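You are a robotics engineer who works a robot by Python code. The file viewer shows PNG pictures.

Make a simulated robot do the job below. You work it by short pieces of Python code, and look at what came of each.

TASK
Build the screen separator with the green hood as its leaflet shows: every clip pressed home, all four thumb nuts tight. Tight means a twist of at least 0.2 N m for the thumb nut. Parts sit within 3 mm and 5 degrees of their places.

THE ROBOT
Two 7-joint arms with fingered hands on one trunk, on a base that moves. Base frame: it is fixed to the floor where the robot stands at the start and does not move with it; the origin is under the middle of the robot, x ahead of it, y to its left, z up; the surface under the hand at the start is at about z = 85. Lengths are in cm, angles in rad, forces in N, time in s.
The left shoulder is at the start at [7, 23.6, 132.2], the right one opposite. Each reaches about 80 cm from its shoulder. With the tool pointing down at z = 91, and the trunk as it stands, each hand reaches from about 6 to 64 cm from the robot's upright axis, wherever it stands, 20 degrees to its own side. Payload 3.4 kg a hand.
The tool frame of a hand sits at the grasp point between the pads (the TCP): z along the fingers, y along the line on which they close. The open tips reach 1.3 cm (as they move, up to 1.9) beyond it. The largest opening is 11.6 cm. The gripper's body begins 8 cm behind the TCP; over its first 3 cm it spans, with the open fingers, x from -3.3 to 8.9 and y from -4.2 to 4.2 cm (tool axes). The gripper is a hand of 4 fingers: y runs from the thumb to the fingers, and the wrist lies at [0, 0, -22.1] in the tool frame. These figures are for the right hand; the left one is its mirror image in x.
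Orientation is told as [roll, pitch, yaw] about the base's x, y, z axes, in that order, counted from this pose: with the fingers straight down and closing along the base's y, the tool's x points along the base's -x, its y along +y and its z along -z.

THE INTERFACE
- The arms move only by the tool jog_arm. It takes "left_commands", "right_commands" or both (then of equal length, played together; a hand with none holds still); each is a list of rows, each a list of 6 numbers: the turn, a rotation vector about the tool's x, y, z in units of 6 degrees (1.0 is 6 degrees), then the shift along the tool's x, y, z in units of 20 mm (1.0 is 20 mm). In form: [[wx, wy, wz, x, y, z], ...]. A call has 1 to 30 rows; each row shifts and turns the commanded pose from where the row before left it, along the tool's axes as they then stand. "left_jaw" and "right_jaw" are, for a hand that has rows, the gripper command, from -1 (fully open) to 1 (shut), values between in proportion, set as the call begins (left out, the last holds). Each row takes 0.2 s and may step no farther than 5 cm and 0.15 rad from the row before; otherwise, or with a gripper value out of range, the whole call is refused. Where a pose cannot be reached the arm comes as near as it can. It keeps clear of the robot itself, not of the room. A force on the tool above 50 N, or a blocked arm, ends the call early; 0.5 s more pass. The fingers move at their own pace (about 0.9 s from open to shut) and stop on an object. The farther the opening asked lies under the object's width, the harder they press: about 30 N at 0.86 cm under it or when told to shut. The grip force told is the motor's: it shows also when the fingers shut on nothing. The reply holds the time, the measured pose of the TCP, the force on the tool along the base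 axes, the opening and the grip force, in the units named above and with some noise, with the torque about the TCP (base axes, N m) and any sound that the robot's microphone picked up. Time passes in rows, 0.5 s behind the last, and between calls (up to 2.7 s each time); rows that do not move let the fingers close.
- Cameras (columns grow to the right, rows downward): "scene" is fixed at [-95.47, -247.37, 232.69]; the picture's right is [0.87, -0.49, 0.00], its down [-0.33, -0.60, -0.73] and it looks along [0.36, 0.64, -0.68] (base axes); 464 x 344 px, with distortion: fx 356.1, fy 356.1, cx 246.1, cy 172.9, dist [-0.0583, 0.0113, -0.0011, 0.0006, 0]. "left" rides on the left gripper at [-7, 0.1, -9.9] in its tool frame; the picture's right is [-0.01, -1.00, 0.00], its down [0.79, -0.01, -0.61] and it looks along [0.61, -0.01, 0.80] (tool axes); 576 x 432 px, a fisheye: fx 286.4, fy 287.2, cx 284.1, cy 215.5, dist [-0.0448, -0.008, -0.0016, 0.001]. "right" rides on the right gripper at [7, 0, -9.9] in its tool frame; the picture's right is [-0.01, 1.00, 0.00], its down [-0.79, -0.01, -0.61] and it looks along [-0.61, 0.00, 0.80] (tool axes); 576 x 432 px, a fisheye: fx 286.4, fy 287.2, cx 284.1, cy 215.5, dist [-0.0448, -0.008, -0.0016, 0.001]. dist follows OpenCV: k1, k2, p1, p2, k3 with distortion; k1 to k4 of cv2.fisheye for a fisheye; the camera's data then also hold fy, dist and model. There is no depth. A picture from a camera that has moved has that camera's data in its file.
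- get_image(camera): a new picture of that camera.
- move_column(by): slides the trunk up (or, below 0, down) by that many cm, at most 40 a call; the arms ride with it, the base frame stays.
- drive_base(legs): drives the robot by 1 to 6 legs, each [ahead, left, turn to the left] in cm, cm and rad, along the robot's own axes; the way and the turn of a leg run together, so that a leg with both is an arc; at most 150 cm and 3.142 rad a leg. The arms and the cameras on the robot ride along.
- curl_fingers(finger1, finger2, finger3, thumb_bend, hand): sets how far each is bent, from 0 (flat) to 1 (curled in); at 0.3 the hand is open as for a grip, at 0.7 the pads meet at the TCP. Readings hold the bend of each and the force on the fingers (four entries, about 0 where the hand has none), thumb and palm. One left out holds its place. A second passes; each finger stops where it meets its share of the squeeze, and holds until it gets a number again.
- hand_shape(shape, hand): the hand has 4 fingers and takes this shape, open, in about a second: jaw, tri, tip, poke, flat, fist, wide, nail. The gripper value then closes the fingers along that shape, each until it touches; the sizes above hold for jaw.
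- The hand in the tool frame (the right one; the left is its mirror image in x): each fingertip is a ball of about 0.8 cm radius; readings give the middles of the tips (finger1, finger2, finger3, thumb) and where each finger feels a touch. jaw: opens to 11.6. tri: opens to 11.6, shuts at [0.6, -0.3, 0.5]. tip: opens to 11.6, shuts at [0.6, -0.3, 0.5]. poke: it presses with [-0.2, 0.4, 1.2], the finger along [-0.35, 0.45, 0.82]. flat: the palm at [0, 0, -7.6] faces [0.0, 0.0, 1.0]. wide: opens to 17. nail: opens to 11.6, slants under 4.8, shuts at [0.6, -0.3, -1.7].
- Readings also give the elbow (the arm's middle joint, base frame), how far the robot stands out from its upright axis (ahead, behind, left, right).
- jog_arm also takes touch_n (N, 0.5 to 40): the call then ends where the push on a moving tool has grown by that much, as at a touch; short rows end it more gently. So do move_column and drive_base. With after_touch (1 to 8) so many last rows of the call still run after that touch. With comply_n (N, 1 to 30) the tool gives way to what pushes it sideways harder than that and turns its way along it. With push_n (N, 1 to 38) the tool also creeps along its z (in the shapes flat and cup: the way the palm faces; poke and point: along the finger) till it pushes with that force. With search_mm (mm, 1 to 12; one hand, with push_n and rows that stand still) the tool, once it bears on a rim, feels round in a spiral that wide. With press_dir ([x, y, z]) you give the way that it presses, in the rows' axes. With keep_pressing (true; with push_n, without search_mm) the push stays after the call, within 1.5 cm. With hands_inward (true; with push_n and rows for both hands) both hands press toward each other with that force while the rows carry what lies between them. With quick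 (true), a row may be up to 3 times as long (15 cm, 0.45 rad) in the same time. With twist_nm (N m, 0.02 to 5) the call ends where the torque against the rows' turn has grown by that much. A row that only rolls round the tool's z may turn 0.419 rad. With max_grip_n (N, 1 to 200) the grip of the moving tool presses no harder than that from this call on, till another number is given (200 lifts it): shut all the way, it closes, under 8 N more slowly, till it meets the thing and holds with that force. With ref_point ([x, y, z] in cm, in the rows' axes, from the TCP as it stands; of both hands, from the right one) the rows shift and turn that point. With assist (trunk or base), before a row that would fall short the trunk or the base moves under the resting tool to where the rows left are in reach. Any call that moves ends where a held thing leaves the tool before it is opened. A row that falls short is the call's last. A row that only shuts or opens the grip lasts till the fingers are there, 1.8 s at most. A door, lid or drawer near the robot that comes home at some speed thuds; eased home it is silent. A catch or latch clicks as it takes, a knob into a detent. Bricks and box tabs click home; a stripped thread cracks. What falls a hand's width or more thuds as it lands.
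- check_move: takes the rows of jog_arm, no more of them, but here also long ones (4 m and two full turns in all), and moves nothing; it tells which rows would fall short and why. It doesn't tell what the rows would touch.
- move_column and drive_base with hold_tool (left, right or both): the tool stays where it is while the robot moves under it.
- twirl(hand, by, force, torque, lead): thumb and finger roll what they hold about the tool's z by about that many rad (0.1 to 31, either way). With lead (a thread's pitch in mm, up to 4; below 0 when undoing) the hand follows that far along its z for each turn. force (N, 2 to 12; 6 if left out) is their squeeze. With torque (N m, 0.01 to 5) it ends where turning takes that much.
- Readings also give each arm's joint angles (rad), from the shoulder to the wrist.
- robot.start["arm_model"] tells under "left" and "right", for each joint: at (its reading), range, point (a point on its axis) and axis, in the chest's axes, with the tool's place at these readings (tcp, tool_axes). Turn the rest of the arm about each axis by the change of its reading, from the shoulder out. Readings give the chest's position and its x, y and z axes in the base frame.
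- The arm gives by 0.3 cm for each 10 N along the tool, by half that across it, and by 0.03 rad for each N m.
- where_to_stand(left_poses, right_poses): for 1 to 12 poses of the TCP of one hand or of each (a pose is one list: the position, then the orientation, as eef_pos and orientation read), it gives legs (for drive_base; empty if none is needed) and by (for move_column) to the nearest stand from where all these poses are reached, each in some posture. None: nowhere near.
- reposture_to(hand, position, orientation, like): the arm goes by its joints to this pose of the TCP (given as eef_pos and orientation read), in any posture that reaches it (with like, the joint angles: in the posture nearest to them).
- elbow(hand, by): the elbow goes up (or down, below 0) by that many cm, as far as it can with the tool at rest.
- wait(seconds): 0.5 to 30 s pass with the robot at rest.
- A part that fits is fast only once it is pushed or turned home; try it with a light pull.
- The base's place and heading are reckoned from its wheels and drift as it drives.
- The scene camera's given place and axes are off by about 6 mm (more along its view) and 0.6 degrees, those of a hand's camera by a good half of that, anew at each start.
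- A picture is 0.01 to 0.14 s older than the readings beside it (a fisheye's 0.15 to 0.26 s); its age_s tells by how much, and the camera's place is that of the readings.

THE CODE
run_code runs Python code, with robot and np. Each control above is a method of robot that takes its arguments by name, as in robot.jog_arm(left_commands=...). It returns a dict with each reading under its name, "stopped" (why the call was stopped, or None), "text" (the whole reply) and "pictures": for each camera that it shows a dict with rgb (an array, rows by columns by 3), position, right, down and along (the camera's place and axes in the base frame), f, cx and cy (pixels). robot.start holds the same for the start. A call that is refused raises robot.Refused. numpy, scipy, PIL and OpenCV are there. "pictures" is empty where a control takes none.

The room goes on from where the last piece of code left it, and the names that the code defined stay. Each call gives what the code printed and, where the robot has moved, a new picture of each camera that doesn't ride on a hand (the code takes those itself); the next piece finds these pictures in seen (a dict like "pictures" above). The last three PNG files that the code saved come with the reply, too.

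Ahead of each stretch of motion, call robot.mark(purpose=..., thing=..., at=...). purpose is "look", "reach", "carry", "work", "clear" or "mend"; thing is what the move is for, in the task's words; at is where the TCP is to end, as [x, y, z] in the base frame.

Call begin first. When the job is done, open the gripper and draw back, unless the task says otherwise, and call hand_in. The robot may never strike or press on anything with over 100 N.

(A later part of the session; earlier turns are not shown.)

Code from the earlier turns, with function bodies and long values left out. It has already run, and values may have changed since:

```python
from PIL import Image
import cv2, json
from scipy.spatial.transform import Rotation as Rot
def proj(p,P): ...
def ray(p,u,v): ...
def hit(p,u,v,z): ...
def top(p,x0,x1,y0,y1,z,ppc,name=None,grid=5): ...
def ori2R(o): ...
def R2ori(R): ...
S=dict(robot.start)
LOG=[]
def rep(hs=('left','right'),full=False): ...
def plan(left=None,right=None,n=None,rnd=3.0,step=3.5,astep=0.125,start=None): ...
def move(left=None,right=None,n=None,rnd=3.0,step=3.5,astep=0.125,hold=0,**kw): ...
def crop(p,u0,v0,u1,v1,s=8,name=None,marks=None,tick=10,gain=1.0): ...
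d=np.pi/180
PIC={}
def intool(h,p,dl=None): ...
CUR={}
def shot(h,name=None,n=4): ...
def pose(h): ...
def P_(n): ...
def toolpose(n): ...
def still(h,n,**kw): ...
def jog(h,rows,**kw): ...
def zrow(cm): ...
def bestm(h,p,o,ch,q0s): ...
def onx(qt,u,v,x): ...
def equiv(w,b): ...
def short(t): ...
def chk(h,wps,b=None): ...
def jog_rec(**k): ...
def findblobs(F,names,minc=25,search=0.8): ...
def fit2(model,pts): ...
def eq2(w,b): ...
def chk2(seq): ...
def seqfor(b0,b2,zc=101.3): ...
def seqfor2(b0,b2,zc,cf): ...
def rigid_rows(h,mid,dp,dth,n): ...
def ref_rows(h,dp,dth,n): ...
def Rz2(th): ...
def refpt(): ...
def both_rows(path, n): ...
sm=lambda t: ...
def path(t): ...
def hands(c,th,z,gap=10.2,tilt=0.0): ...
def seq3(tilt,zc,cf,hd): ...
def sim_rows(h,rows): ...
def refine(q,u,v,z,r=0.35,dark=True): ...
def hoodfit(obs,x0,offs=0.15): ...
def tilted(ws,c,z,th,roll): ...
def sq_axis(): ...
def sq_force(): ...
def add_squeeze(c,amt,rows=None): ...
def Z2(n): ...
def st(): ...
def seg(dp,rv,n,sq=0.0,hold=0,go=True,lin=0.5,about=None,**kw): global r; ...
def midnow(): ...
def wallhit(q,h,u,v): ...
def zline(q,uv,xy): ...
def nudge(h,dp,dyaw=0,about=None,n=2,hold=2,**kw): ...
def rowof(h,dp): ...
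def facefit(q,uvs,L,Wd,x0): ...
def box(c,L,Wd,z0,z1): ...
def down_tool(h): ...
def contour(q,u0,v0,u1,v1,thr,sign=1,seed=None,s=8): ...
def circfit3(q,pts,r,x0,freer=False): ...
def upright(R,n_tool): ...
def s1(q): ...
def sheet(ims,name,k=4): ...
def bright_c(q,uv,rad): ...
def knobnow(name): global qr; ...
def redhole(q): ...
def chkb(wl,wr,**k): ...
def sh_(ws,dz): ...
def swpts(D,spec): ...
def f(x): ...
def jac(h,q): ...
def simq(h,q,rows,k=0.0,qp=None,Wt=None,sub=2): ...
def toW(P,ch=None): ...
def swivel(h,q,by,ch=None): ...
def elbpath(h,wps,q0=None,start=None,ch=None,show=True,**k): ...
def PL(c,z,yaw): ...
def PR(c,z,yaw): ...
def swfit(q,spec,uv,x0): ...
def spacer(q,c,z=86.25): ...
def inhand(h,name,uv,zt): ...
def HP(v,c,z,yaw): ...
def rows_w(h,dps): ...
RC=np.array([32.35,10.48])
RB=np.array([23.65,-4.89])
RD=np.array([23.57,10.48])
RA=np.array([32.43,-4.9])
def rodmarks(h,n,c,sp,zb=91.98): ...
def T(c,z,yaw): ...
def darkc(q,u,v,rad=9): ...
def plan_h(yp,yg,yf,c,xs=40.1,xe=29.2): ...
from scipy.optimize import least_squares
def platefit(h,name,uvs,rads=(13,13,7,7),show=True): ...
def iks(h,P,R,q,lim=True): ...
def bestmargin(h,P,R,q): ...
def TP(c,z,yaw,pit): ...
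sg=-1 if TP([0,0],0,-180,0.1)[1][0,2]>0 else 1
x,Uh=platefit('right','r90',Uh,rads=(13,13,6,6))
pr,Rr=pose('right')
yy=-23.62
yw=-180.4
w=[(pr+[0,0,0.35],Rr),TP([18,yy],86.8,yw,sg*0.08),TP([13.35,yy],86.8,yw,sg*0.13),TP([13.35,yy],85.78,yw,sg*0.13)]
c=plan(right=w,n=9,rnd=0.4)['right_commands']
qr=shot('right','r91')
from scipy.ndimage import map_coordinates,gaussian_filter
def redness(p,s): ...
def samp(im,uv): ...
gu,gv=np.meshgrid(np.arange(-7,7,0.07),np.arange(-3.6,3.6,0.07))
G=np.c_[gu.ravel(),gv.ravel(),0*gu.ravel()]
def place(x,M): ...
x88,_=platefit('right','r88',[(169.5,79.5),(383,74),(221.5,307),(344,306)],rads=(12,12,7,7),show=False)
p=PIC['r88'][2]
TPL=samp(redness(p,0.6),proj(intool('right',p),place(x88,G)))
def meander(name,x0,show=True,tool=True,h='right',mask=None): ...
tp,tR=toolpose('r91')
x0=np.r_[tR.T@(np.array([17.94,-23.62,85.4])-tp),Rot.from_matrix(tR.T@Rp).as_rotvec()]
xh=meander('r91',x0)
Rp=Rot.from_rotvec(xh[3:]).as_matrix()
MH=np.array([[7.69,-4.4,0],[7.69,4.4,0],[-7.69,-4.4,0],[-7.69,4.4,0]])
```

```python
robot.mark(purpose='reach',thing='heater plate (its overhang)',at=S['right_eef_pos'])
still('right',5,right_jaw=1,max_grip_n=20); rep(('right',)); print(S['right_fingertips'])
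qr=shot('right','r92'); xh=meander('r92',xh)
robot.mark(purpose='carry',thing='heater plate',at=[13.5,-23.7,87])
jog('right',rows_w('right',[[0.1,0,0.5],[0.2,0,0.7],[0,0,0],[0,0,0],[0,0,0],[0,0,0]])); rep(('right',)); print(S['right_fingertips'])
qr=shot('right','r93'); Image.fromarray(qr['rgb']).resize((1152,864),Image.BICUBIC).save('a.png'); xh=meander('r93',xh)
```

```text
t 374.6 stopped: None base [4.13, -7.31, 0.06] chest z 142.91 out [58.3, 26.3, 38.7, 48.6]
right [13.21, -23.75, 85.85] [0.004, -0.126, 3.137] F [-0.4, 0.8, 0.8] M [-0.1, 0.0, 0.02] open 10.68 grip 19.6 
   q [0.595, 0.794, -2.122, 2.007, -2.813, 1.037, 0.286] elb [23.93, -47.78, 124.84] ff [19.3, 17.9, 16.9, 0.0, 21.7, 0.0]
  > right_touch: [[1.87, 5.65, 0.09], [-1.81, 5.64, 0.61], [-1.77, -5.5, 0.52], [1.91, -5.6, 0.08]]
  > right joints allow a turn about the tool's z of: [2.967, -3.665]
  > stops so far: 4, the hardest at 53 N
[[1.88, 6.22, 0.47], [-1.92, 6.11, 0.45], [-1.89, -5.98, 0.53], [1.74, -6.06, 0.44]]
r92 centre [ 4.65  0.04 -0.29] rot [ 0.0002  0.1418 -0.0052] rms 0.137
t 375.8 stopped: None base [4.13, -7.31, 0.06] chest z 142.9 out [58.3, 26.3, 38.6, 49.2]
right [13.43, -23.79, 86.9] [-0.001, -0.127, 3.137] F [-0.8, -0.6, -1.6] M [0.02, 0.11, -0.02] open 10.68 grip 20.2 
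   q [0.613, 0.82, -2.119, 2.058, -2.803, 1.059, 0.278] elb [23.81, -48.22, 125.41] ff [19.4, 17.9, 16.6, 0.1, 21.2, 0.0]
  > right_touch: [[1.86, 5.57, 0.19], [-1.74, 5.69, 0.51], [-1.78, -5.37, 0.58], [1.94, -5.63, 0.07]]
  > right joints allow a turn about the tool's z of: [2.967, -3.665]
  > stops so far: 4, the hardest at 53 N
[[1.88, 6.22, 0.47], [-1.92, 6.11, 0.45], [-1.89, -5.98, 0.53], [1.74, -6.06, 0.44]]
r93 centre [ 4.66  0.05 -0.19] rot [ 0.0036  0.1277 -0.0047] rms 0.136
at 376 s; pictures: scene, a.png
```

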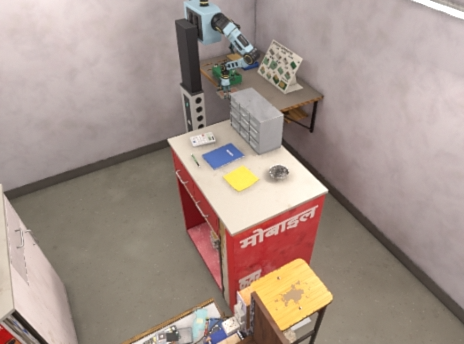

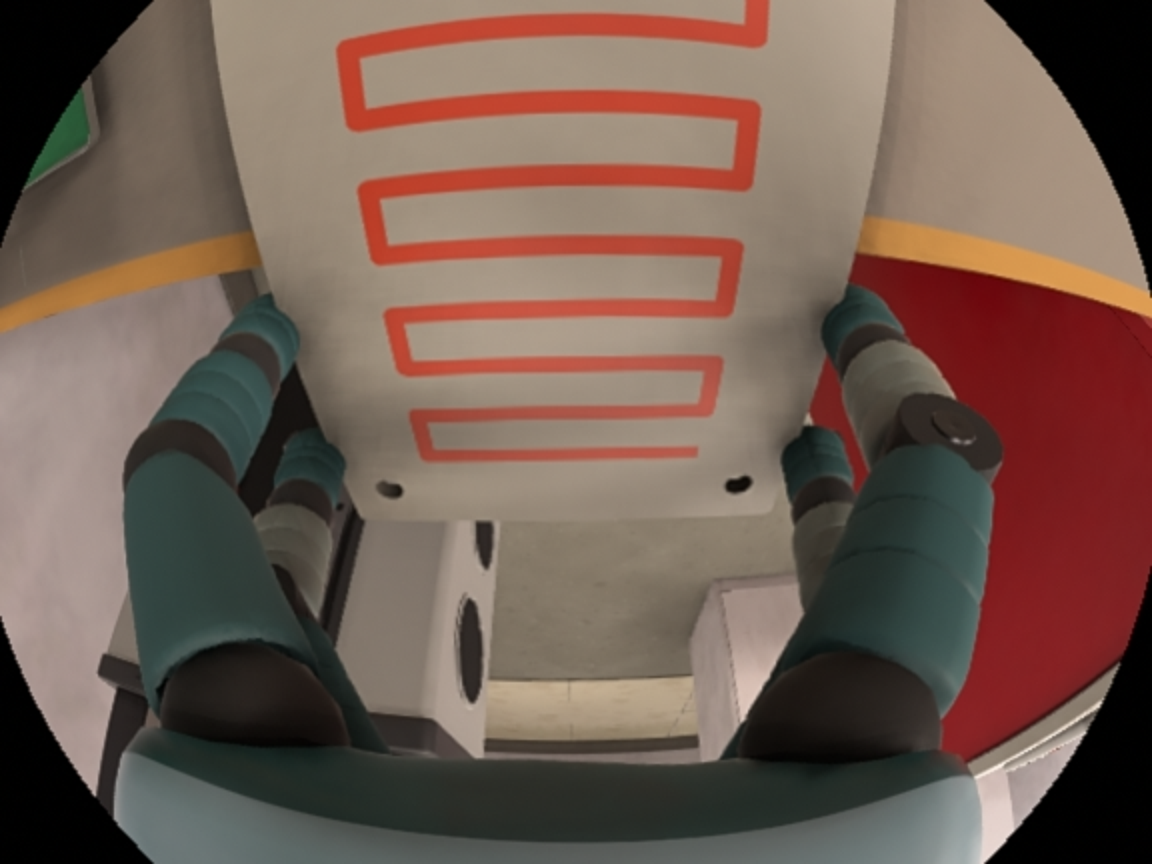

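```python
def PP(x,c,z,yaw,tilt=0):
    Rp=ori2R([0,0,yaw*d])@Rot.from_rotvec([0,tilt,0]).as_matrix(); Rt=Rp@Rot.from_rotvec(x[3:]).as_matrix().T
    return (np.array([c[0],c[1],z])-Rt@x[:3],Rt)
CC=(RA+RB+RC+RD)/4; print(CC)
w=[PP(xh,[19.5,-23.7],90,-180),PP(xh,[26,-23],97.8,-205),PP(xh,[28,-10],97.8,-260),PP(xh,[28,-2.2],97.6,-270)]
w2=w+[PP(xh,CC,97,-270),PP(xh,CC,93.6,-270)]
print(chk('right',w2)); elbpath('right',w2)
robot.mark(purpose='carry',thing='heater plate',at=list(w2[-1][0]))
move(right=w,n=22,hold=3); rep(('right',))
qr=shot('right','r94'); Image.fromarray(qr['rgb']).resize((1152,864),Image.BICUBIC).save('a.png'); xh=meander('r94',xh)
```

```text
[28.      2.7925]
OK
  elbow max y -25.5 end [ 26.8 -25.5 120.1] q [ 0.57 -0.05 -1.56  1.46 -2.57  1.39  1.59] margin 0.06 j5
t 377.7 stopped: stopped in row 8 (right hand): the held thing left the tool; the commanded pose is now the measured one base [4.13, -7.31, 0.06] chest z 142.63 out [58.3, 26.3, 38.6, 51.2]
right [19.62, -21.64, 95.76] [0.009, -0.135, 2.826] F [-1.0, 0.4, -1.0] M [0.03, 0.04, -0.02] open 2.6 grip 0.1 
   q [0.768, 0.949, -1.951, 2.334, -2.55, 1.227, 0.431] elb [25.33, -50.53, 129.11] ff [0.1, 0.1, 0.0, 0.0, 0.1, 0.0]
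  > right joints allow a turn about the tool's z of: [3.316, -3.84]
  > stops so far: 4, the hardest at 53 N
  > stopped in row 8 (right hand): the held thing left the tool; the commanded pose is now the measured one
r94 centre [ 4.29 -0.04  0.59] rot [-0.2529  0.2574 -0.2789] rms 0.361
at 378 s; pictures: scene, a.png
```

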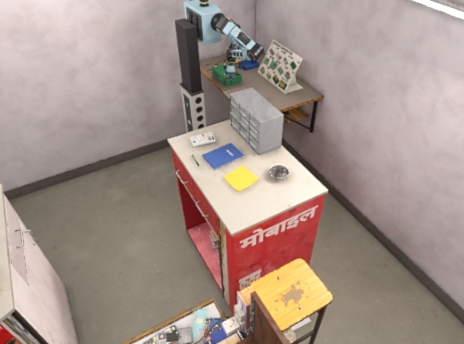

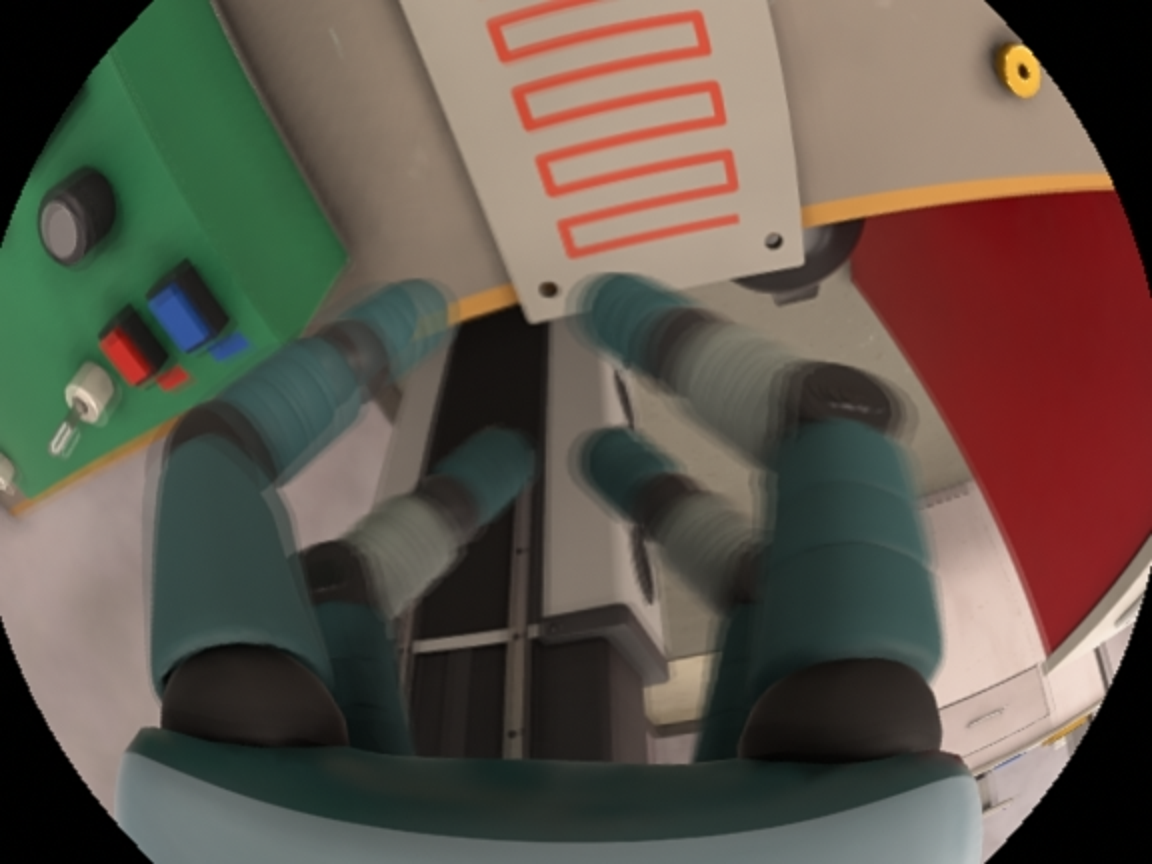

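```python
print([l for l in S['text'].split('\n') if 'sound' in l or 'heard' in l or 'thud' in l])
qr=shot('right','r94'); Image.fromarray(qr['rgb']).resize((1152,864),Image.BICUBIC).save('b.png')
ims=[]
for n in ('r85','r89','r86','r93'):
    p=PIC[n][2]; a=crop(p,50,130,190,330,s=3); b=crop(p,390,130,530,330,s=3); im=np.hstack([a,b]); cv2.putText(im,n,(380,60),0,0.7,(0,255,0),2); ims.append(im)
Image.fromarray(np.vstack([np.hstack(ims[:2]),np.hstack(ims[2:])])).save('a.png')
```

```text
[]
at 378 s; pictures: b.png, a.png
```

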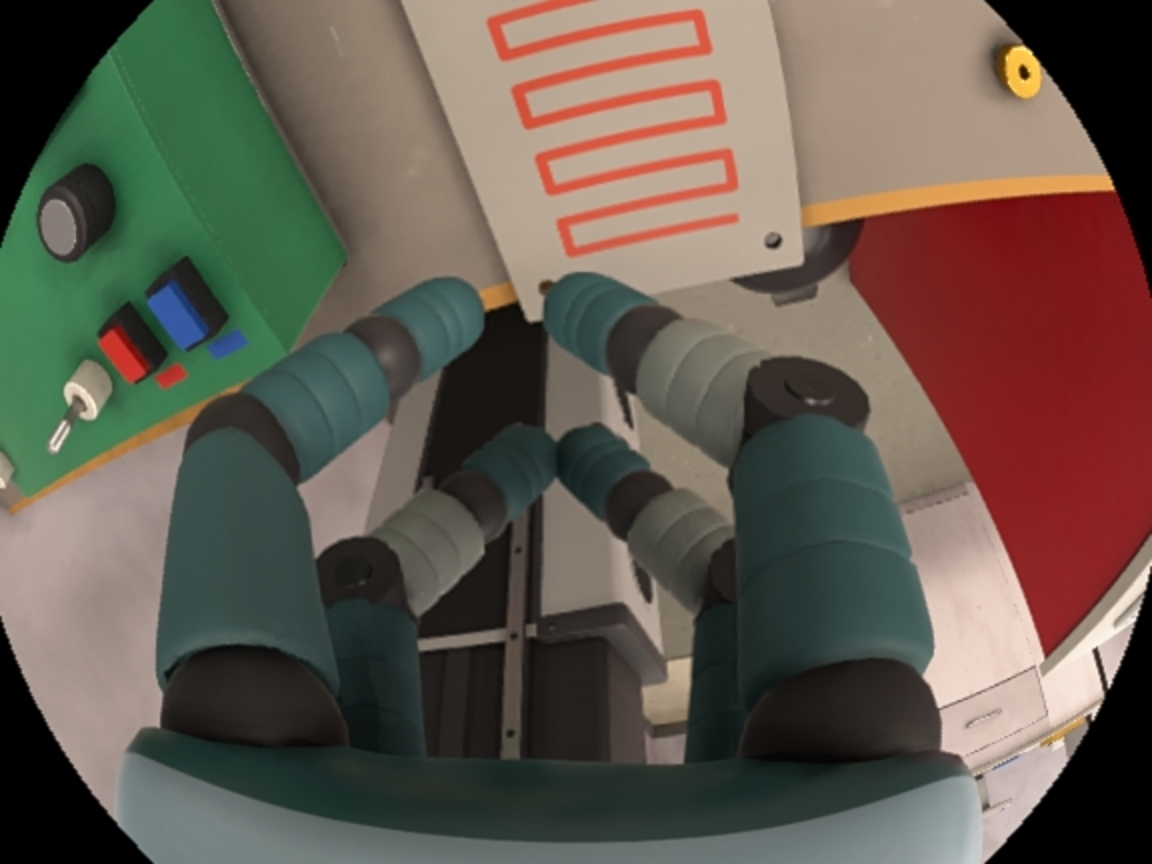

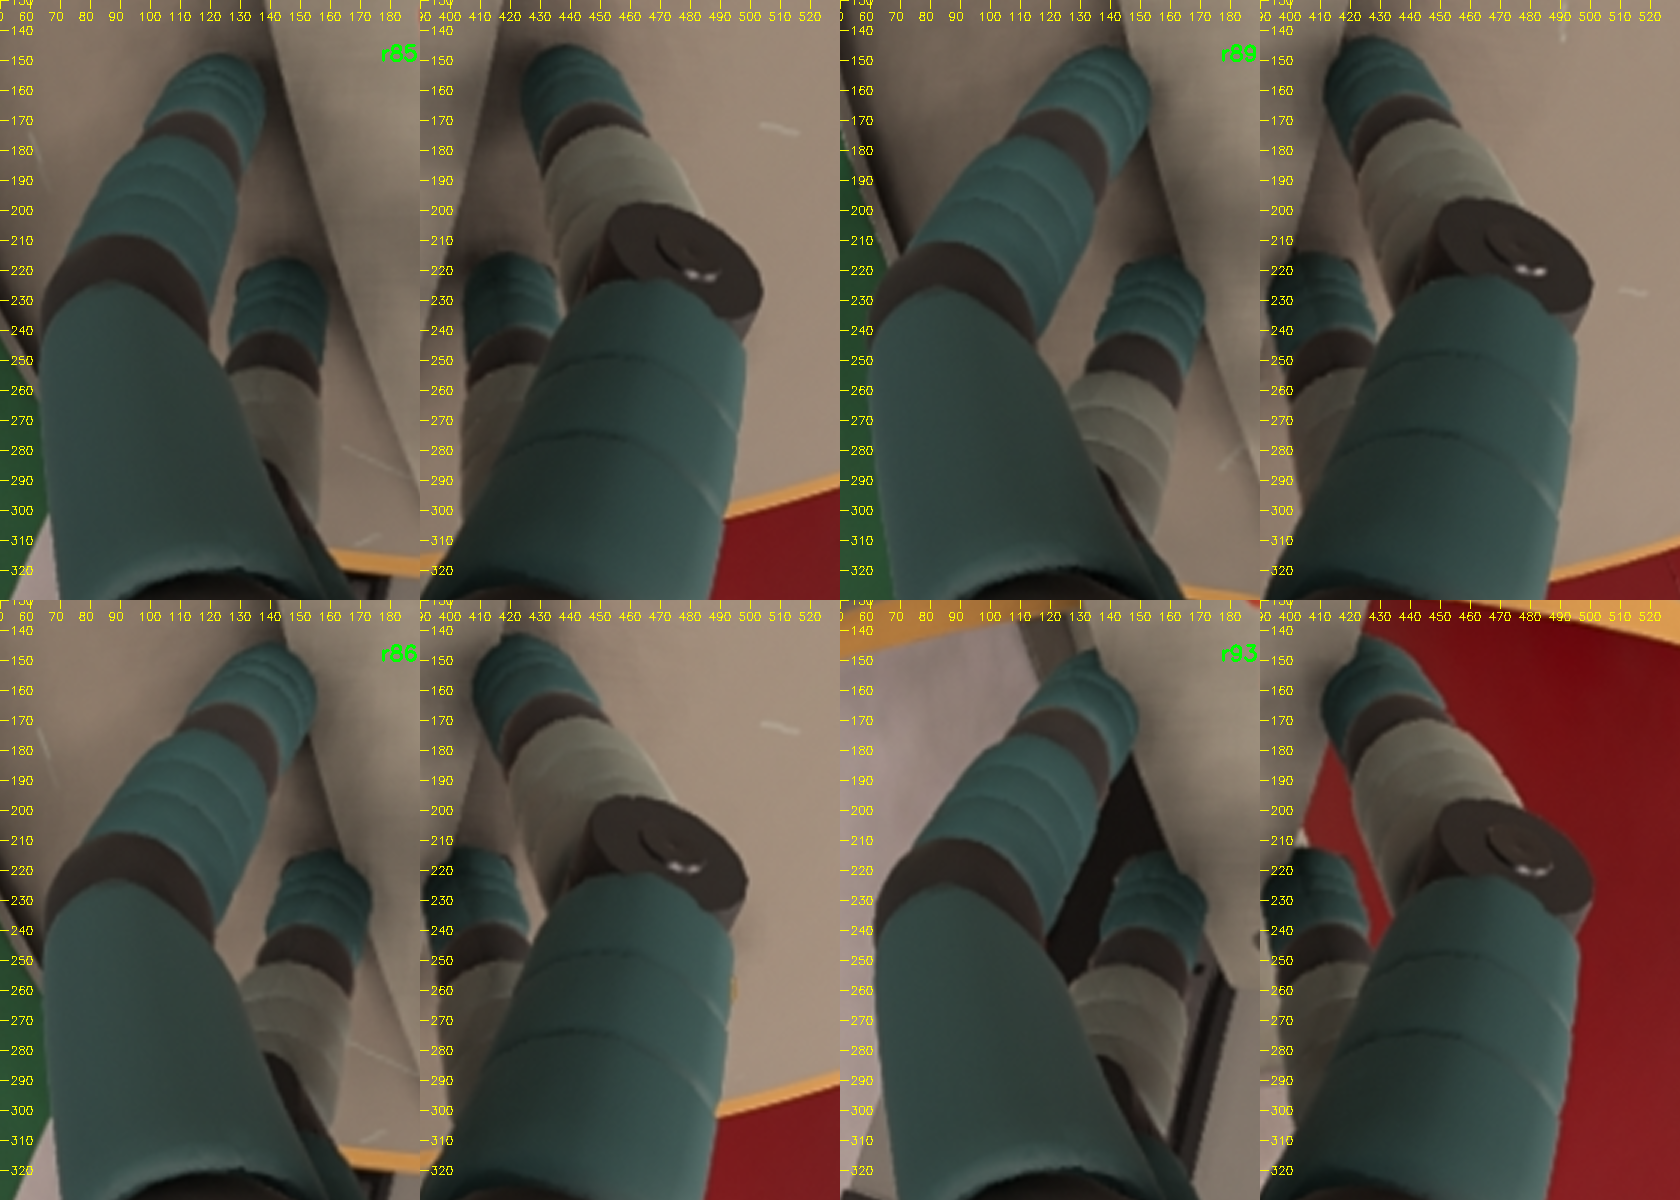

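```python
qt=intool('right',PIC['r93'][2])
def onx(u,v,x):
    dr=ray(qt,u,v); return (qt['position']+dr*(x-qt['position'][0])/dr[0]).round(2)
print('tips proj',proj(qt,np.array([[1.88,6.2,0.47],[1.9,-6.06,0.46],[-1.9,-6,0.5],[-1.9,6.15,0.5]])).round(1))
print('r93 p1 L',[onx(*uv,1.9) for uv in ((123,181),(89,238))])
print('r93 p1 R',[onx(*uv,1.9) for uv in ((437,176),(468,236))])
print('r93 p2 L',[onx(*uv,-1.9) for uv in ((150,255),)])
print('r94 p1 L',[onx(*uv,1.9) for uv in ((222,157),(191,177),(121,226))])
print('r94 p2 L',[onx(*uv,-1.9) for uv in ((264,227),(237,252),(181,291))], S['right_fingertips'])
print('r94 p2 R',[onx(*uv,-1.9) for uv in ((293,227),(317,252))])
for l in LOG[-9:]: print(l['time'],l['right_bend'],l['right_opening'],l['right_gripper_force'],l['right_fingertips'])
```

```text
tips proj [[426.2 159.5]
 [135.  162.4]
 [157.7 230.7]
 [405.8 228.9]]
r93 p1 L [array([ 1.9 , -5.86, -1.08]), array([ 1.9 , -5.52, -4.33])]
r93 p1 R [array([ 1.9 ,  6.02, -0.95]), array([ 1.9 ,  5.52, -4.34])]
r93 p2 L [array([-1.9 , -5.81, -1.19])]
r94 p1 L [array([ 1.9 , -2.11,  0.4 ]), array([ 1.9 , -2.95, -1.09]), array([ 1.9 , -4.52, -3.76])]
r94 p2 L [array([-1.9 , -0.7 ,  0.79]), array([-1.9 , -1.76, -0.86]), array([-1.9 , -3.74, -3.07])] [[1.95, 1.31, 0.45], [-1.87, 1.25, 0.48], [-1.83, -1.36, 0.44], [1.86, -2.84, 0.47]]
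r94 p2 R [array([-1.9 ,  0.64,  0.77]), array([-1.9 ,  1.61, -0.88])]
359.3 [0.75, 0.72, 0.72, 0.65] 1.6 21.8 [[1.92, -0.02, -0.12], [-1.92, 0.47, -0.04], [-1.92, -0.49, -0.02], [1.8, -0.99, 0.13]]
361.8 [0.26, 0.26, 0.26, 0.31] 12.61 0.1 [[1.9, 7.05, 0.31], [-1.88, 6.94, 0.2], [-1.87, -6.98, 0.16], [1.91, -6.98, 0.23]]
363.0 [0.26, 0.25, 0.26, 0.31] 12.61 0.1 [[1.9, 7.05, 0.31], [-1.88, 6.94, 0.2], [-1.87, -6.98, 0.16], [1.91, -6.98, 0.23]]
365.5 [0.32, 0.33, 0.34, 0.35] 10.38 3.1 [[1.89, 6.39, 0.52], [-1.91, 6.25, 0.47], [-1.97, -6.1, 0.41], [1.89, -5.96, 0.37]]
368.1 [0.31, 0.33, 0.34, 0.34] 10.59 5.0 [[1.89, 6.39, 0.52], [-1.91, 6.25, 0.47], [-1.95, -6.06, 0.51], [1.88, -5.98, 0.5]]
372.6 [0.23, 0.23, 0.24, 0.3] 12.67 0.0 [[1.86, 7.23, 0.18], [-2.02, 7.17, 0.06], [-1.82, -7.2, 0.15], [1.84, -7.23, 0.24]]
374.6 [0.33, 0.33, 0.34, 0.34] 10.68 19.6 [[1.88, 6.22, 0.47], [-1.92, 6.11, 0.45], [-1.89, -5.98, 0.53], [1.74, -6.06, 0.44]]
375.8 [0.33, 0.33, 0.34, 0.34] 10.68 20.2 [[1.88, 6.22, 0.47], [-1.92, 6.11, 0.45], [-1.89, -5.98, 0.53], [1.74, -6.06, 0.44]]
377.7 [0.67, 0.67, 0.66, 0.56] 2.6 0.1 [[1.95, 1.31, 0.45], [-1.87, 1.25, 0.48], [-1.83, -1.36, 0.44], [1.86, -2.84, 0.47]]
at 378 s; pictures: none, as the robot has not moved
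```

```python
q=P_('r94'); tp,tR=toolpose('r94'); u4=darkc(q,386.5,120,8)[0]; h4=hit(q,*u4,85.42); h3=hit(q,274,144,85.42); print(h3,h4,np.linalg.norm(h3-h4))
e=(h3-h4)[:2]; e/=np.linalg.norm(e); axh=np.array([e[1],-e[0]]); c=(h3+h4)[:2]/2+7.69*axh; yw=np.arctan2(axh[1],axh[0]); print(c,yw/d)
x0=np.r_[c,85.42,Rot.from_matrix(ori2R([0,0,yw+np.pi])).as_rotvec()]
xw=meander('r94',x0,tool=False); Rw=Rot.from_rotvec(xw[3:]).as_matrix(); print(R2ori(Rw)/d)
top(q,10,34,-45,-11,85.42,35,'a.png');
st=(LOG[-2]['right_eef_pos'],ori2R(LOG[-2]['right_orientation']))
rows=plan(right=w,n=22,start={'right':(np.array(st[0]),st[1])})['right_commands']; print(np.round(rows[:9],2))
```

```text
[ 16.4704461  -20.14420233  85.42      ] [ 16.033441  -28.9263955  85.42     ] 8.793059210750874
[ 23.93244062 -24.91748322] -2.848708994413282
r94 centre [ 23.99 -24.89  85.44] rot [ 3.1298 -0.0744 -0.0012] rms 0.094
[  0.62769327  -0.02855673 177.27719236]
[[-0.02 -0.    0.    0.17 -0.03 -0.64]
 [-0.03 -0.    0.    0.36 -0.09 -1.11]
 [ 0.1  -0.    0.82  0.54 -0.22 -0.93]
 [ 0.11 -0.    0.83  0.57 -0.32 -0.86]
 [ 0.11 -0.    0.83  0.54 -0.38 -0.86]
 [ 0.11 -0.    0.83  0.5  -0.44 -0.85]
 [ 0.11 -0.    0.83  0.37 -0.54 -0.69]
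 [ 0.11 -0.    0.83  0.02 -0.71 -0.16]
 [ 0.11 -0.    0.83 -0.14 -0.74  0.01]]
at 378 s; pictures: a.png
```

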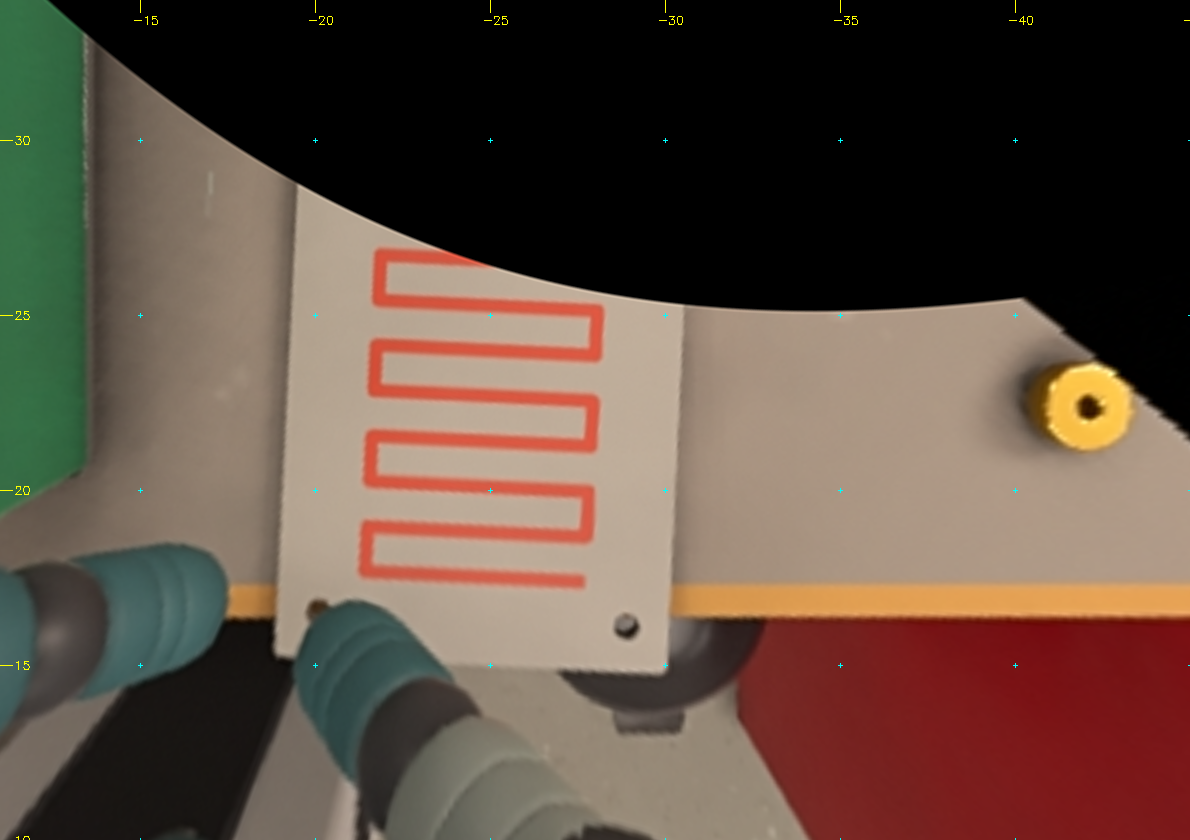

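```python
for n,xx in (('r91',[4.62,-0.05,-0.2,0,0.1267,0]),('r92',[4.65,0.04,-0.29,0,0.1418,-0.005]),('r93',[4.66,0.05,-0.19,0.0036,0.1277,-0.0047])):
    p=PIC[n][2]; qt=intool('right',p); im=redness(p,0.6); x_=np.array(xx); out=[]
    # edge-based refinement on meander bars
    def prof(u0,v0,du,dv):
        t=np.linspace(-0.45,0.45,37); M=np.c_[u0+t*du,v0+t*dv,0*t]; return t,M
    obs=[]
    T2=TPL.reshape(gu.shape)
    for v0 in (-2,0,2):
        col=T2[np.argmin(abs(gv[:,0]-v0))]; uu=gu[0]; 
        from scipy.signal import find_peaks
        pk,_=find_peaks(gaussian_filter(col,1.5),height=0.4)
        for k in pk:
            s=slice(max(k-6,0),k+7); u0=(col[s]*uu[s]).sum()/col[s].sum(); obs.append((u0,v0,1,0))
    for u0 in np.arange(-5.8,5.9,1.285):
        row=T2[:,np.argmin(abs(gu[0]-u0))]; vv=gv[:,0]; k=np.argmax(gaussian_filter(row,1.5))
        if row[k]>0.5 and abs(vv[k])>2.5: s=slice(max(k-6,0),k+7); obs.append((u0,(row[s]*vv[s]).sum()/row[s].sum(),0,1))
    for it in range(3):
        pts=[]
        for u0,v0,du,dv in obs:
            t,M=prof(u0,v0,du,dv); uv=proj(qt,place(x_,M))
            if uv[:,1].min()<3: continue
            a=samp(im,uv); a=np.clip(a-0.3*a.max(),0,None); t0=(a*t).sum()/a.sum()
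            c=proj(qt,place(x_,np.array([[u0+t0*du,v0+t0*dv,0],[u0+t0*du+0.1*dv,v0+t0*dv+0.1*du,0]]))); tt=c[1]-c[0]; nn=np.array([-tt[1],tt[0]])/np.linalg.norm(tt)
            pts.append(([u0,v0,0],c[0],nn))
        A=np.array([p_[0] for p_ in pts],float);C=np.array([p_[1] for p_ in pts]);Nn=np.array([p_[2] for p_ in pts])
        r_=least_squares(lambda x:((proj(qt,place(x,A))-C)*Nn).sum(1),x_); x_=r_.x
    Rp=Rot.from_rotvec(x_[3:]).as_matrix(); nrm=Rp[:,2]
    zt=lambda a,b: x_[2]-(nrm[0]*(a-x_[0])+nrm[1]*(b-x_[1]))/nrm[2]
    print(n,x_.round(4),'rms',np.sqrt((r_.fun**2).mean()).round(2),'top z at f1,f2,f3,th',np.round([zt(1.9,5.6),zt(-1.9,5.6),zt(-1.9,-5.6),zt(1.9,-5.6)],3),p.get('age_s'))
OBS=obs
```

```text
r91 [ 4.6164 -0.0603 -0.1677 -0.0018  0.1227 -0.0004] rms 0.16 top z at f1,f2,f3,th [0.157 0.626 0.645 0.177] 0.23
r92 [ 4.6411  0.032  -0.2522  0.0006  0.1373 -0.0058] rms 0.13 top z at f1,f2,f3,th [0.132 0.657 0.646 0.121] 0.239
r93 [ 4.6546  0.0455 -0.1559  0.0027  0.1225 -0.0052] rms 0.12 top z at f1,f2,f3,th [0.2   0.668 0.634 0.166] 0.238
at 378 s; pictures: none, as the robot has not moved
```

```python
for l in LOG:
    for h in ('left','right'):
        if l.get(h+'_gripper_force',0)>5 and l.get(h+'_opening',0)>4.5 and l['time']<300:
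            print(l['time'],h,l[h+'_eef_pos'],'op',l[h+'_opening'],'g',l[h+'_gripper_force'],'ff',l[h+'_finger forces'][:5],'Fz',l[h+'_force'][2],str(l.get(h+'_touch'))[:95],(l['stopped'] or '')[:50])
```

```text
] 
173.6 left [34.49, -26.09, 89.84] op 7.87 g 7.5 ff [0.1, 7.7, 7.7, 0.0, 0.1] Fz -0.1 [None, [1.85, 0.73, 0.38], [1.96, -0.79, 0.38], None] 
174.8 left [35.08, -27.16, 89.82] op 7.87 g 8.5 ff [0.1, 7.7, 7.7, 0.0, 0.0] Fz -0.5 [None, [1.9, 0.77, 0.34], [1.87, -0.79, 0.34], None] 
176.0 left [34.92, -27.51, 89.79] op 7.92 g 9.5 ff [1.8, 7.8, 7.7, 0.0, 1.9] Fz -0.4 [[-2.45, 4.62, 0.34], [1.9, 0.78, 0.39], [1.86, -0.79, 0.45], [-2.51, -4.71, 0.6]] 
177.3 left [34.95, -27.56, 89.79] op 7.93 g 14.3 ff [5.0, 7.7, 7.7, 0.0, 7.1] Fz 1.3 [[-2.48, 4.73, 0.62], [1.9, 0.76, 0.4], [1.92, -0.81, 0.44], [-2.42, -4.74, 0.45]] 
178.5 left [35.03, -27.67, 89.69] op 7.99 g 19.7 ff [9.2, 7.7, 7.7, 0.1, 15.9] Fz 1.3 [[-2.36, 4.76, 0.33], [1.96, 0.79, 0.33], [1.9, -0.82, 0.43], [-2.39, -4.73, 0.49]] 
179.6 left [35.03, -27.83, 92.23] op 8.0 g 20.2 ff [10.4, 7.7, 7.7, 0.0, 14.9] Fz -2.1 [[-2.45, 4.66, 0.32], [1.91, 0.76, 0.41], [1.89, -0.71, 0.41], [-2.56, -4.8, 0.54]] 
182.1 left [32.21, -23.66, 92.14] op 8.02 g 19.7 ff [10.5, 7.7, 7.7, 0.0, 13.7] Fz -3.0 [[-2.34, 4.76, 0.3], [1.96, 0.73, 0.39], [1.93, -0.78, 0.39], [-2.5, -4.92, 0.65]] 
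185.3 left [28.13, -18.1, 92.31] op 8.03 g 21.4 ff [10.6, 7.7, 7.7, 0.0, 16.2] Fz -2.5 [[-2.37, 4.67, 0.32], [1.96, 0.83, 0.38], [1.91, -0.76, 0.42], [-2.49, -4.95, 0.69]] 
186.9 left [28.13, -18.24, 101.4] op 8.03 g 21.6 ff [12.1, 7.6, 7.9, 0.0, 15.5] Fz -2.5 [[-2.4, 4.69, 0.26], [1.93, 0.8, 0.44], [1.86, -0.82, 0.43], [-2.51, -4.88, 0.62]] 
190.0 left [24.63, -13.13, 101.51] op 8.03 g 21.6 ff [12.2, 7.7, 7.8, 0.1, 15.1] Fz -2.7 [[-2.41, 4.65, 0.39], [1.87, 0.84, 0.36], [1.95, -0.83, 0.39], [-2.5, -5.0, 0.56]] 
193.2 left [21.34, -8.65, 101.66] op 8.03 g 22.9 ff [13.2, 7.7, 7.7, 0.0, 16.8] Fz -3.2 [[-2.4, 4.74, 0.43], [1.89, 0.75, 0.44], [1.89, -0.84, 0.35], [-2.41, -4.99, 0.67]] 
195.2 left [19.8, -0.03, 101.66] op 8.03 g 22.1 ff [12.7, 7.7, 7.7, 0.0, 16.7] Fz -3.5 [[-2.41, 4.72, 0.43], [1.88, 0.77, 0.47], [1.91, -0.77, 0.38], [-2.43, -4.99, 0.69]] 
198.5 left [17.86, -0.53, 95.15] op 8.1 g 19.4 ff [9.0, 7.7, 7.7, 0.0, 14.4] Fz -3.3 [[-2.46, 4.71, 0.3], [1.81, 0.83, 0.42], [1.84, -0.79, 0.41], [-2.44, -4.96, 0.67]] 
200.6 left [18.03, -0.51, 93.57] op 8.11 g 18.3 ff [8.6, 7.7, 7.7, 0.1, 12.9] Fz -3.7 [[-2.4, 4.73, 0.33], [1.91, 0.75, 0.36], [1.88, -0.81, 0.43], [-2.49, -4.96, 0.71]] 
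203.1 left [17.91, -0.65, 90.22] op 8.11 g 21.0 ff [10.3, 7.7, 7.7, 0.0, 16.1] Fz 3.8 [[-2.31, 4.78, 0.29], [1.86, 0.74, 0.39], [1.88, -0.83, 0.37], [-2.47, -4.9, 0.58]] 
205.2 left [16.85, -0.59, 90.62] op 7.86 g 7.2 ff [0.0, 7.7, 7.7, 0.0, 0.0] Fz -0.4 [None, [1.98, 0.82, 0.35], [1.91, -0.89, 0.42], None] 
209.0 left [15.76, -3.77, 92.43] op 7.86 g 7.9 ff [0.0, 7.8, 7.7, 0.1, 0.1] Fz -0.8 [None, [1.87, 0.85, 0.38], [1.86, -0.79, 0.42], None] 
210.7 left [15.89, -3.86, 92.49] op 7.86 g 8.2 ff [0.0, 7.7, 7.7, 0.1, 0.0] Fz -0.7 [None, [1.9, 0.82, 0.37], [1.89, -0.78, 0.41], None] 
211.7 left [15.89, -3.9, 92.51] op 7.86 g 7.9 ff [0.1, 7.8, 7.7, 0.1, 0.1] Fz -0.2 [None, [1.91, 0.79, 0.32], [1.89, -0.82, 0.42], None] 
212.6 left [15.89, -3.91, 92.47] op 7.86 g 7.8 ff [0.0, 7.7, 7.7, 0.0, 0.0] Fz -0.1 [None, [1.92, 0.76, 0.36], [1.89, -0.77, 0.48], None] 
216.3 left [15.91, -4.03, 92.34] op 7.86 g 7.5 ff [0.0, 7.7, 7.7, 0.1, 0.0] Fz -0.6 [None, [1.82, 0.75, 0.43], [1.91, -0.82, 0.37], None] 
217.2 left [15.91, -4.03, 92.34] op 7.86 g 7.4 ff [0.0, 7.7, 7.7, 0.0, 0.0] Fz 0.4 [None, [1.87, 0.78, 0.35], [1.91, -0.8, 0.42], None] 
219.0 left [15.91, -4.03, 92.33] op 7.86 g 7.4 ff [0.1, 7.7, 7.8, 0.1, 0.0] Fz -0.7 [None, [1.94, 0.83, 0.42], [1.92, -0.83, 0.35], None] stopped in row 6 (right hand): the force on the to
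219.6 left [15.91, -4.03, 92.34] op 7.86 g 7.6 ff [0.1, 7.7, 7.7, 0.0, 0.1] Fz 0.7 [None, [1.87, 0.81, 0.38], [1.97, -0.74, 0.44], None] 
221.3 left [15.9, -4.03, 92.34] op 7.86 g 7.5 ff [0.0, 7.8, 7.6, 0.0, 0.0] Fz -0.4 [None, [1.87, 0.77, 0.32], [1.87, -0.81, 0.44], None] stopped in row 6 (right hand): the force on the to
223.1 left [15.89, -4.08, 92.34] op 7.86 g 7.7 ff [0.0, 7.6, 7.8, 0.0, 0.0] Fz -0.4 [None, [1.87, 0.74, 0.4], [1.92, -0.84, 0.39], None] 
224.6 left [15.89, -4.0, 92.34] op 7.86 g 7.4 ff [0.0, 7.7, 7.6, 0.0, 0.0] Fz -0.1 [None, [1.91, 0.79, 0.38], [1.85, -0.84, 0.38], None] 
226.6 left [15.89, -4.05, 92.34] op 7.86 g 8.0 ff [0.0, 7.6, 7.7, 0.0, 0.0] Fz 0.0 [None, [1.89, 0.81, 0.39], [1.87, -0.86, 0.51], None] stopped in row 7 (right hand): the force on the to
228.4 left [15.86, -4.05, 92.34] op 7.86 g 7.8 ff [0.1, 7.7, 7.7, 0.1, 0.0] Fz -0.3 [None, [1.93, 0.73, 0.42], [1.91, -0.72, 0.4], None] 
229.9 left [15.91, -4.02, 92.35] op 7.86 g 7.8 ff [0.0, 7.7, 7.7, 0.0, 0.0] Fz 0.7 [None, [1.86, 0.8, 0.38], [1.89, -0.76, 0.34], None] 
232.7 left [15.85, -4.12, 92.39] op 7.86 g 7.9 ff [0.1, 7.7, 7.7, 0.1, 0.0] Fz -0.4 [None, [1.96, 0.76, 0.41], [1.88, -0.79, 0.38], None] 
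233.7 left [15.8, -4.03, 92.41] op 7.86 g 7.6 ff [0.0, 7.6, 7.7, 0.0, 0.1] Fz -0.5 [None, [1.91, 0.78, 0.41], [1.84, -0.75, 0.5], None] 
236.3 left [15.83, -4.06, 92.4] op 7.86 g 7.3 ff [0.0, 7.8, 7.7, 0.1, 0.1] Fz -0.1 [None, [1.88, 0.77, 0.4], [1.91, -0.76, 0.49], None] 
237.3 left [15.85, -4.06, 92.4] op 7.86 g 7.9 ff [0.0, 7.6, 7.7, 0.0, 0.0] Fz -0.3 [None, [1.92, 0.74, 0.37], [1.91, -0.86, 0.43], None] 
238.4 left [15.83, -4.07, 92.4] op 7.86 g 7.6 ff [0.1, 7.7, 7.7, 0.0, 0.1] Fz 0.5 [None, [1.95, 0.81, 0.39], [1.84, -0.78, 0.34], None] 
241.3 left [15.78, -3.91, 92.4] op 7.86 g 7.2 ff [0.0, 7.7, 7.7, 0.0, 0.0] Fz -0.7 [None, [2.01, 0.87, 0.4], [1.85, -0.79, 0.45], None] 
243.0 left [15.79, -3.91, 92.39] op 7.86 g 8.0 ff [0.0, 7.7, 7.6, 0.0, 0.1] Fz -0.1 [None, [1.88, 0.81, 0.43], [1.87, -0.79, 0.47], None] stopped in row 6 (right hand): the force on the to
244.1 left [15.78, -3.92, 92.4] op 7.86 g 7.5 ff [0.1, 7.7, 7.7, 0.1, 0.1] Fz -0.2 [None, [1.91, 0.83, 0.44], [1.89, -0.84, 0.33], None] 
245.7 left [15.74, -3.93, 92.4] op 7.86 g 7.7 ff [0.1, 7.6, 7.7, 0.1, 0.1] Fz -0.1 [None, [1.89, 0.84, 0.4], [1.88, -0.84, 0.5], None] 
247.4 left [15.78, -3.93, 92.41] op 7.86 g 7.6 ff [0.1, 7.6, 7.7, 0.1, 0.0] Fz 0.2 [None, [1.87, 0.94, 0.47], [1.93, -0.73, 0.39], None] 
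249.5 left [15.79, -3.93, 92.4] op 7.86 g 7.9 ff [0.1, 7.7, 7.7, 0.1, 0.0] Fz 0.5 [None, [1.89, 0.78, 0.37], [1.92, -0.8, 0.4], None] 
251.1 left [15.78, -3.93, 92.4] op 7.86 g 7.4 ff [0.0, 7.7, 7.7, 0.0, 0.0] Fz 0.2 [None, [1.92, 0.84, 0.42], [1.91, -0.81, 0.38], None] 
254.6 left [15.73, -4.02, 92.48] op 7.86 g 7.9 ff [0.0, 7.7, 7.8, 0.1, 0.1] Fz -0.6 [None, [1.9, 0.84, 0.39], [1.93, -0.8, 0.38], None] 
255.4 left [15.77, -4.01, 92.46] op 7.86 g 7.6 ff [0.1, 7.8, 7.7, 0.0, 0.1] Fz -0.3 [None, [1.88, 0.76, 0.41], [1.91, -0.82, 0.4], None] 
257.6 left [15.77, -4.03, 92.43] op 7.86 g 8.0 ff [0.0, 7.7, 7.7, 0.0, 0.0] Fz 0.1 [None, [1.91, 0.8, 0.42], [1.87, -0.83, 0.39], None] 
258.7 left [15.77, -4.03, 92.43] op 7.86 g 7.5 ff [0.1, 7.7, 7.6, 0.0, 0.0] Fz 1.0 [None, [1.91, 0.83, 0.4], [1.97, -0.72, 0.37], None] 
259.7 left [15.77, -4.03, 92.42] op 7.86 g 7.9 ff [0.0, 7.7, 7.7, 0.1, 0.0] Fz 1.0 [None, [1.88, 0.84, 0.38], [1.93, -0.86, 0.38], None] 
261.1 left [15.8, -3.96, 99.61] op 7.86 g 7.9 ff [0.1, 7.6, 7.7, 0.1, 0.0] Fz 0.2 [None, [1.86, 0.83, 0.36], [1.98, -0.87, 0.39], None] 
267.4 left [22.22, -11.92, 95.07] op 7.86 g 7.4 ff [0.1, 7.7, 7.7, 0.0, 0.1] Fz 0.3 [None, [1.94, 0.89, 0.42], [1.91, -0.76, 0.36], None] 
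268.4 left [22.2, -11.89, 94.31] op 7.86 g 7.8 ff [0.0, 7.7, 7.7, 0.1, 0.0] Fz -0.1 [None, [1.89, 0.8, 0.35], [1.91, -0.77, 0.38], None] 
270.1 left [22.42, -12.05, 94.14] op 7.86 g 8.9 ff [0.0, 8.5, 8.3, 0.1, 0.0] Fz 0.6 [None, [1.91, 0.82, 0.35], [1.96, -0.82, 0.42], None] stopped in row 6 (left hand): the force on the too
272.1 left [22.05, -12.09, 94.12] op 7.86 g 9.2 ff [0.1, 7.9, 9.0, 0.0, 0.0] Fz 2.6 [None, [1.93, 0.67, 0.42], [1.87, -0.85, 0.38], None] 
274.1 left [22.14, -12.02, 93.76] op 7.86 g 8.7 ff [0.0, 8.8, 8.1, 0.1, 0.0] Fz 1.5 [None, [1.87, 0.84, 0.41], [1.86, -0.77, 0.42], None]
at 378 s; pictures: none, as the robot has not moved
```

```python
for l in LOG:
    for h in ('left','right'):
        if l.get(h+'_gripper_force',0)>5 and l.get(h+'_opening',0)>3.5 and l['time']<150:
            t=l.get(h+'_touch'); print(l['time'],h[0],np.round(l[h+'_eef_pos'],0).tolist(),l[h+'_opening'],'g',l[h+'_gripper_force'],l[h+'_finger forces'][:5],'Fz',l[h+'_force'][2],'M',l[h+'_moment'][:2],[None if a is None else a[2] for a in t] if t else t,(l['stopped'] or '')[:40])
```

```text
28.4 l [72.0, 23.0, 87.0] 4.33 g 7.2 [0.0, 7.5, 7.1, 0.0, 0.0] Fz 1.8 M [0.07, -0.02] [None, 0.49, 0.41, None] 
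30.9 l [72.0, 23.0, 102.0] 4.33 g 7.0 [0.0, 7.1, 7.1, 0.0, 0.1] Fz -0.2 M [-0.01, 0.0] [None, 0.46, 0.37, None] 
35.3 l [46.0, 1.0, 102.0] 4.33 g 6.5 [0.0, 7.0, 6.9, 0.0, 0.1] Fz -0.9 M [-0.02, -0.03] [None, 0.38, 0.42, None] 
37.7 l [31.0, -11.0, 94.0] 4.33 g 6.9 [0.1, 7.1, 7.0, 0.0, 0.0] Fz 0.1 M [0.01, 0.0] [None, 0.33, 0.42, None] 
39.2 l [31.0, -12.0, 88.0] 4.33 g 8.0 [0.0, 7.8, 7.3, 0.1, 0.0] Fz 3.1 M [0.07, 0.0] [None, 0.38, 0.33, None] 
40.1 l [32.0, -12.0, 88.0] 4.33 g 7.4 [0.1, 7.0, 8.0, 0.0, 0.0] Fz 1.7 M [0.02, 0.04] [None, 0.44, 0.39, None] 
41.7 l [31.0, -12.0, 88.0] 4.33 g 9.8 [0.0, 9.1, 10.2, 0.0, 0.0] Fz 10.9 M [0.19, 0.02] [None, 0.42, 0.43, None] 
42.6 l [31.0, -12.0, 88.0] 4.33 g 7.3 [0.0, 7.2, 7.9, 0.0, 0.0] Fz 0.4 M [0.0, 0.0] [None, 0.39, 0.37, None] 
43.5 l [31.0, -12.0, 88.0] 4.33 g 7.4 [0.0, 6.9, 6.9, 0.0, 0.0] Fz -1.6 M [-0.03, 0.0] [None, 0.41, 0.36, None] 
51.8 l [72.0, 4.0, 88.0] 5.48 g 7.2 [0.1, 7.4, 7.4, 0.1, 0.1] Fz -0.1 M [0.01, 0.0] [None, 0.46, 0.5, None] 
57.8 l [25.0, -12.0, 94.0] 5.48 g 7.8 [0.1, 7.2, 7.1, 0.0, 0.1] Fz -3.4 M [-0.03, -0.01] [None, 0.46, 0.45, None] 
59.1 l [25.0, -12.0, 90.0] 5.48 g 6.9 [0.1, 7.1, 7.1, 0.0, 0.0] Fz -2.8 M [-0.03, 0.01] [None, 0.53, 0.42, None] 
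61.0 l [25.0, -12.0, 89.0] 5.48 g 9.6 [0.0, 9.4, 9.0, 0.1, 0.0] Fz 8.2 M [0.16, 0.04] [None, 0.54, 0.46, None] 
62.6 l [25.0, -12.0, 89.0] 5.48 g 8.1 [0.1, 8.5, 7.6, 0.0, 0.1] Fz 2.3 M [0.07, 0.0] [None, 0.54, 0.48, None] 
63.6 l [25.0, -12.0, 89.0] 5.48 g 7.0 [0.0, 7.3, 7.3, 0.0, 0.1] Fz -2.4 M [-0.06, 0.01] [None, 0.58, 0.56, None] 
65.4 l [25.0, -12.0, 88.0] 5.48 g 8.7 [0.0, 9.5, 8.9, 0.0, 0.0] Fz 8.6 M [0.16, -0.01] [None, 0.55, 0.49, None] 
67.1 l [25.0, -12.0, 88.0] 5.48 g 11.3 [0.1, 12.1, 11.3, 0.0, 0.0] Fz 12.1 M [0.25, -0.01] [None, 0.55, 0.66, None] 
68.1 l [25.0, -12.0, 88.0] 5.48 g 6.6 [0.1, 7.4, 7.0, 0.0, 0.0] Fz -2.1 M [-0.06, -0.01] [None, 0.49, 0.49, None] 
68.8 l [25.0, -12.0, 88.0] 5.48 g 8.3 [0.0, 9.0, 7.6, 0.1, 0.0] Fz 4.9 M [0.12, -0.04] [None, 0.5, 0.5, None] 
123.2 l [68.0, 14.0, 87.0] 5.01 g 8.2 [0.0, 8.0, 7.9, 0.0, 0.0] Fz 0.6 M [0.07, -0.03] [None, 0.42, 0.39, None] 
125.0 l [65.0, 14.0, 101.0] 5.01 g 7.8 [0.1, 7.8, 7.8, 0.0, 0.0] Fz -0.1 M [0.02, -0.03] [None, 0.34, 0.38, None] 
127.9 l [63.0, 16.0, 101.0] 5.01 g 8.0 [0.1, 7.8, 7.9, 0.1, 0.0] Fz -0.8 M [0.03, 0.0] [None, 0.39, 0.35, None] stopped in leg 1: the robot was blocked 
128.8 l [63.0, 16.0, 101.0] 5.01 g 8.1 [0.0, 7.9, 7.8, 0.0, 0.0] Fz 0.0 M [0.01, 0.0] [None, 0.36, 0.42, None] 
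130.9 l [63.0, 16.0, 101.0] 5.01 g 7.2 [0.1, 7.8, 7.8, 0.0, 0.1] Fz -0.2 M [0.0, 0.0] [None, 0.35, 0.38, None] 
134.6 l [63.0, 16.0, 101.0] 5.01 g 8.0 [0.0, 7.8, 7.8, 0.1, 0.0] Fz 0.3 M [-0.03, 0.02] [None, 0.38, 0.4, None] 
135.1 l [63.0, 16.0, 101.0] 5.01 g 7.4 [0.0, 7.8, 7.8, 0.0, 0.0] Fz -0.9 M [-0.01, 0.0] [None, 0.39, 0.42, None] 
136.9 l [63.0, 16.0, 101.0] 5.01 g 7.9 [0.1, 7.8, 7.8, 0.0, 0.0] Fz -0.6 M [0.0, 0.06] [None, 0.37, 0.48, None] 
139.4 l [63.0, 16.0, 101.0] 5.01 g 8.1 [0.0, 7.8, 7.8, 0.0, 0.0] Fz -0.3 M [-0.03, -0.03] [None, 0.32, 0.34, None] stopped in row 3 (right hand): the force
139.4 r [42.0, -50.0, 92.0] 4.01 g 27.0 [3.0, 0.0, 10.9, 0.1, 4.0] Fz 13.3 M [-0.2, -0.04] [1.45, None, 1.33, 1.18] stopped in row 3 (right hand): the force
140.5 l [63.0, 16.0, 101.0] 5.01 g 7.9 [0.0, 7.9, 7.9, 0.0, 0.0] Fz -0.6 M [-0.02, 0.0] [None, 0.49, 0.46, None] stopped in row 1 (right hand): the held 
144.1 l [63.0, 16.0, 101.0] 5.01 g 7.9 [0.0, 7.8, 7.8, 0.0, 0.1] Fz -0.3 M [0.02, 0.01] [None, 0.45, 0.4, None] 
148.3 l [47.0, -15.0, 97.0] 5.01 g 7.1 [0.1, 7.7, 7.7, 0.1, 0.0] Fz -0.1 M [0.0, 0.01] [None, 0.39, 0.4, None]
at 378 s; pictures: none, as the robot has not moved
```

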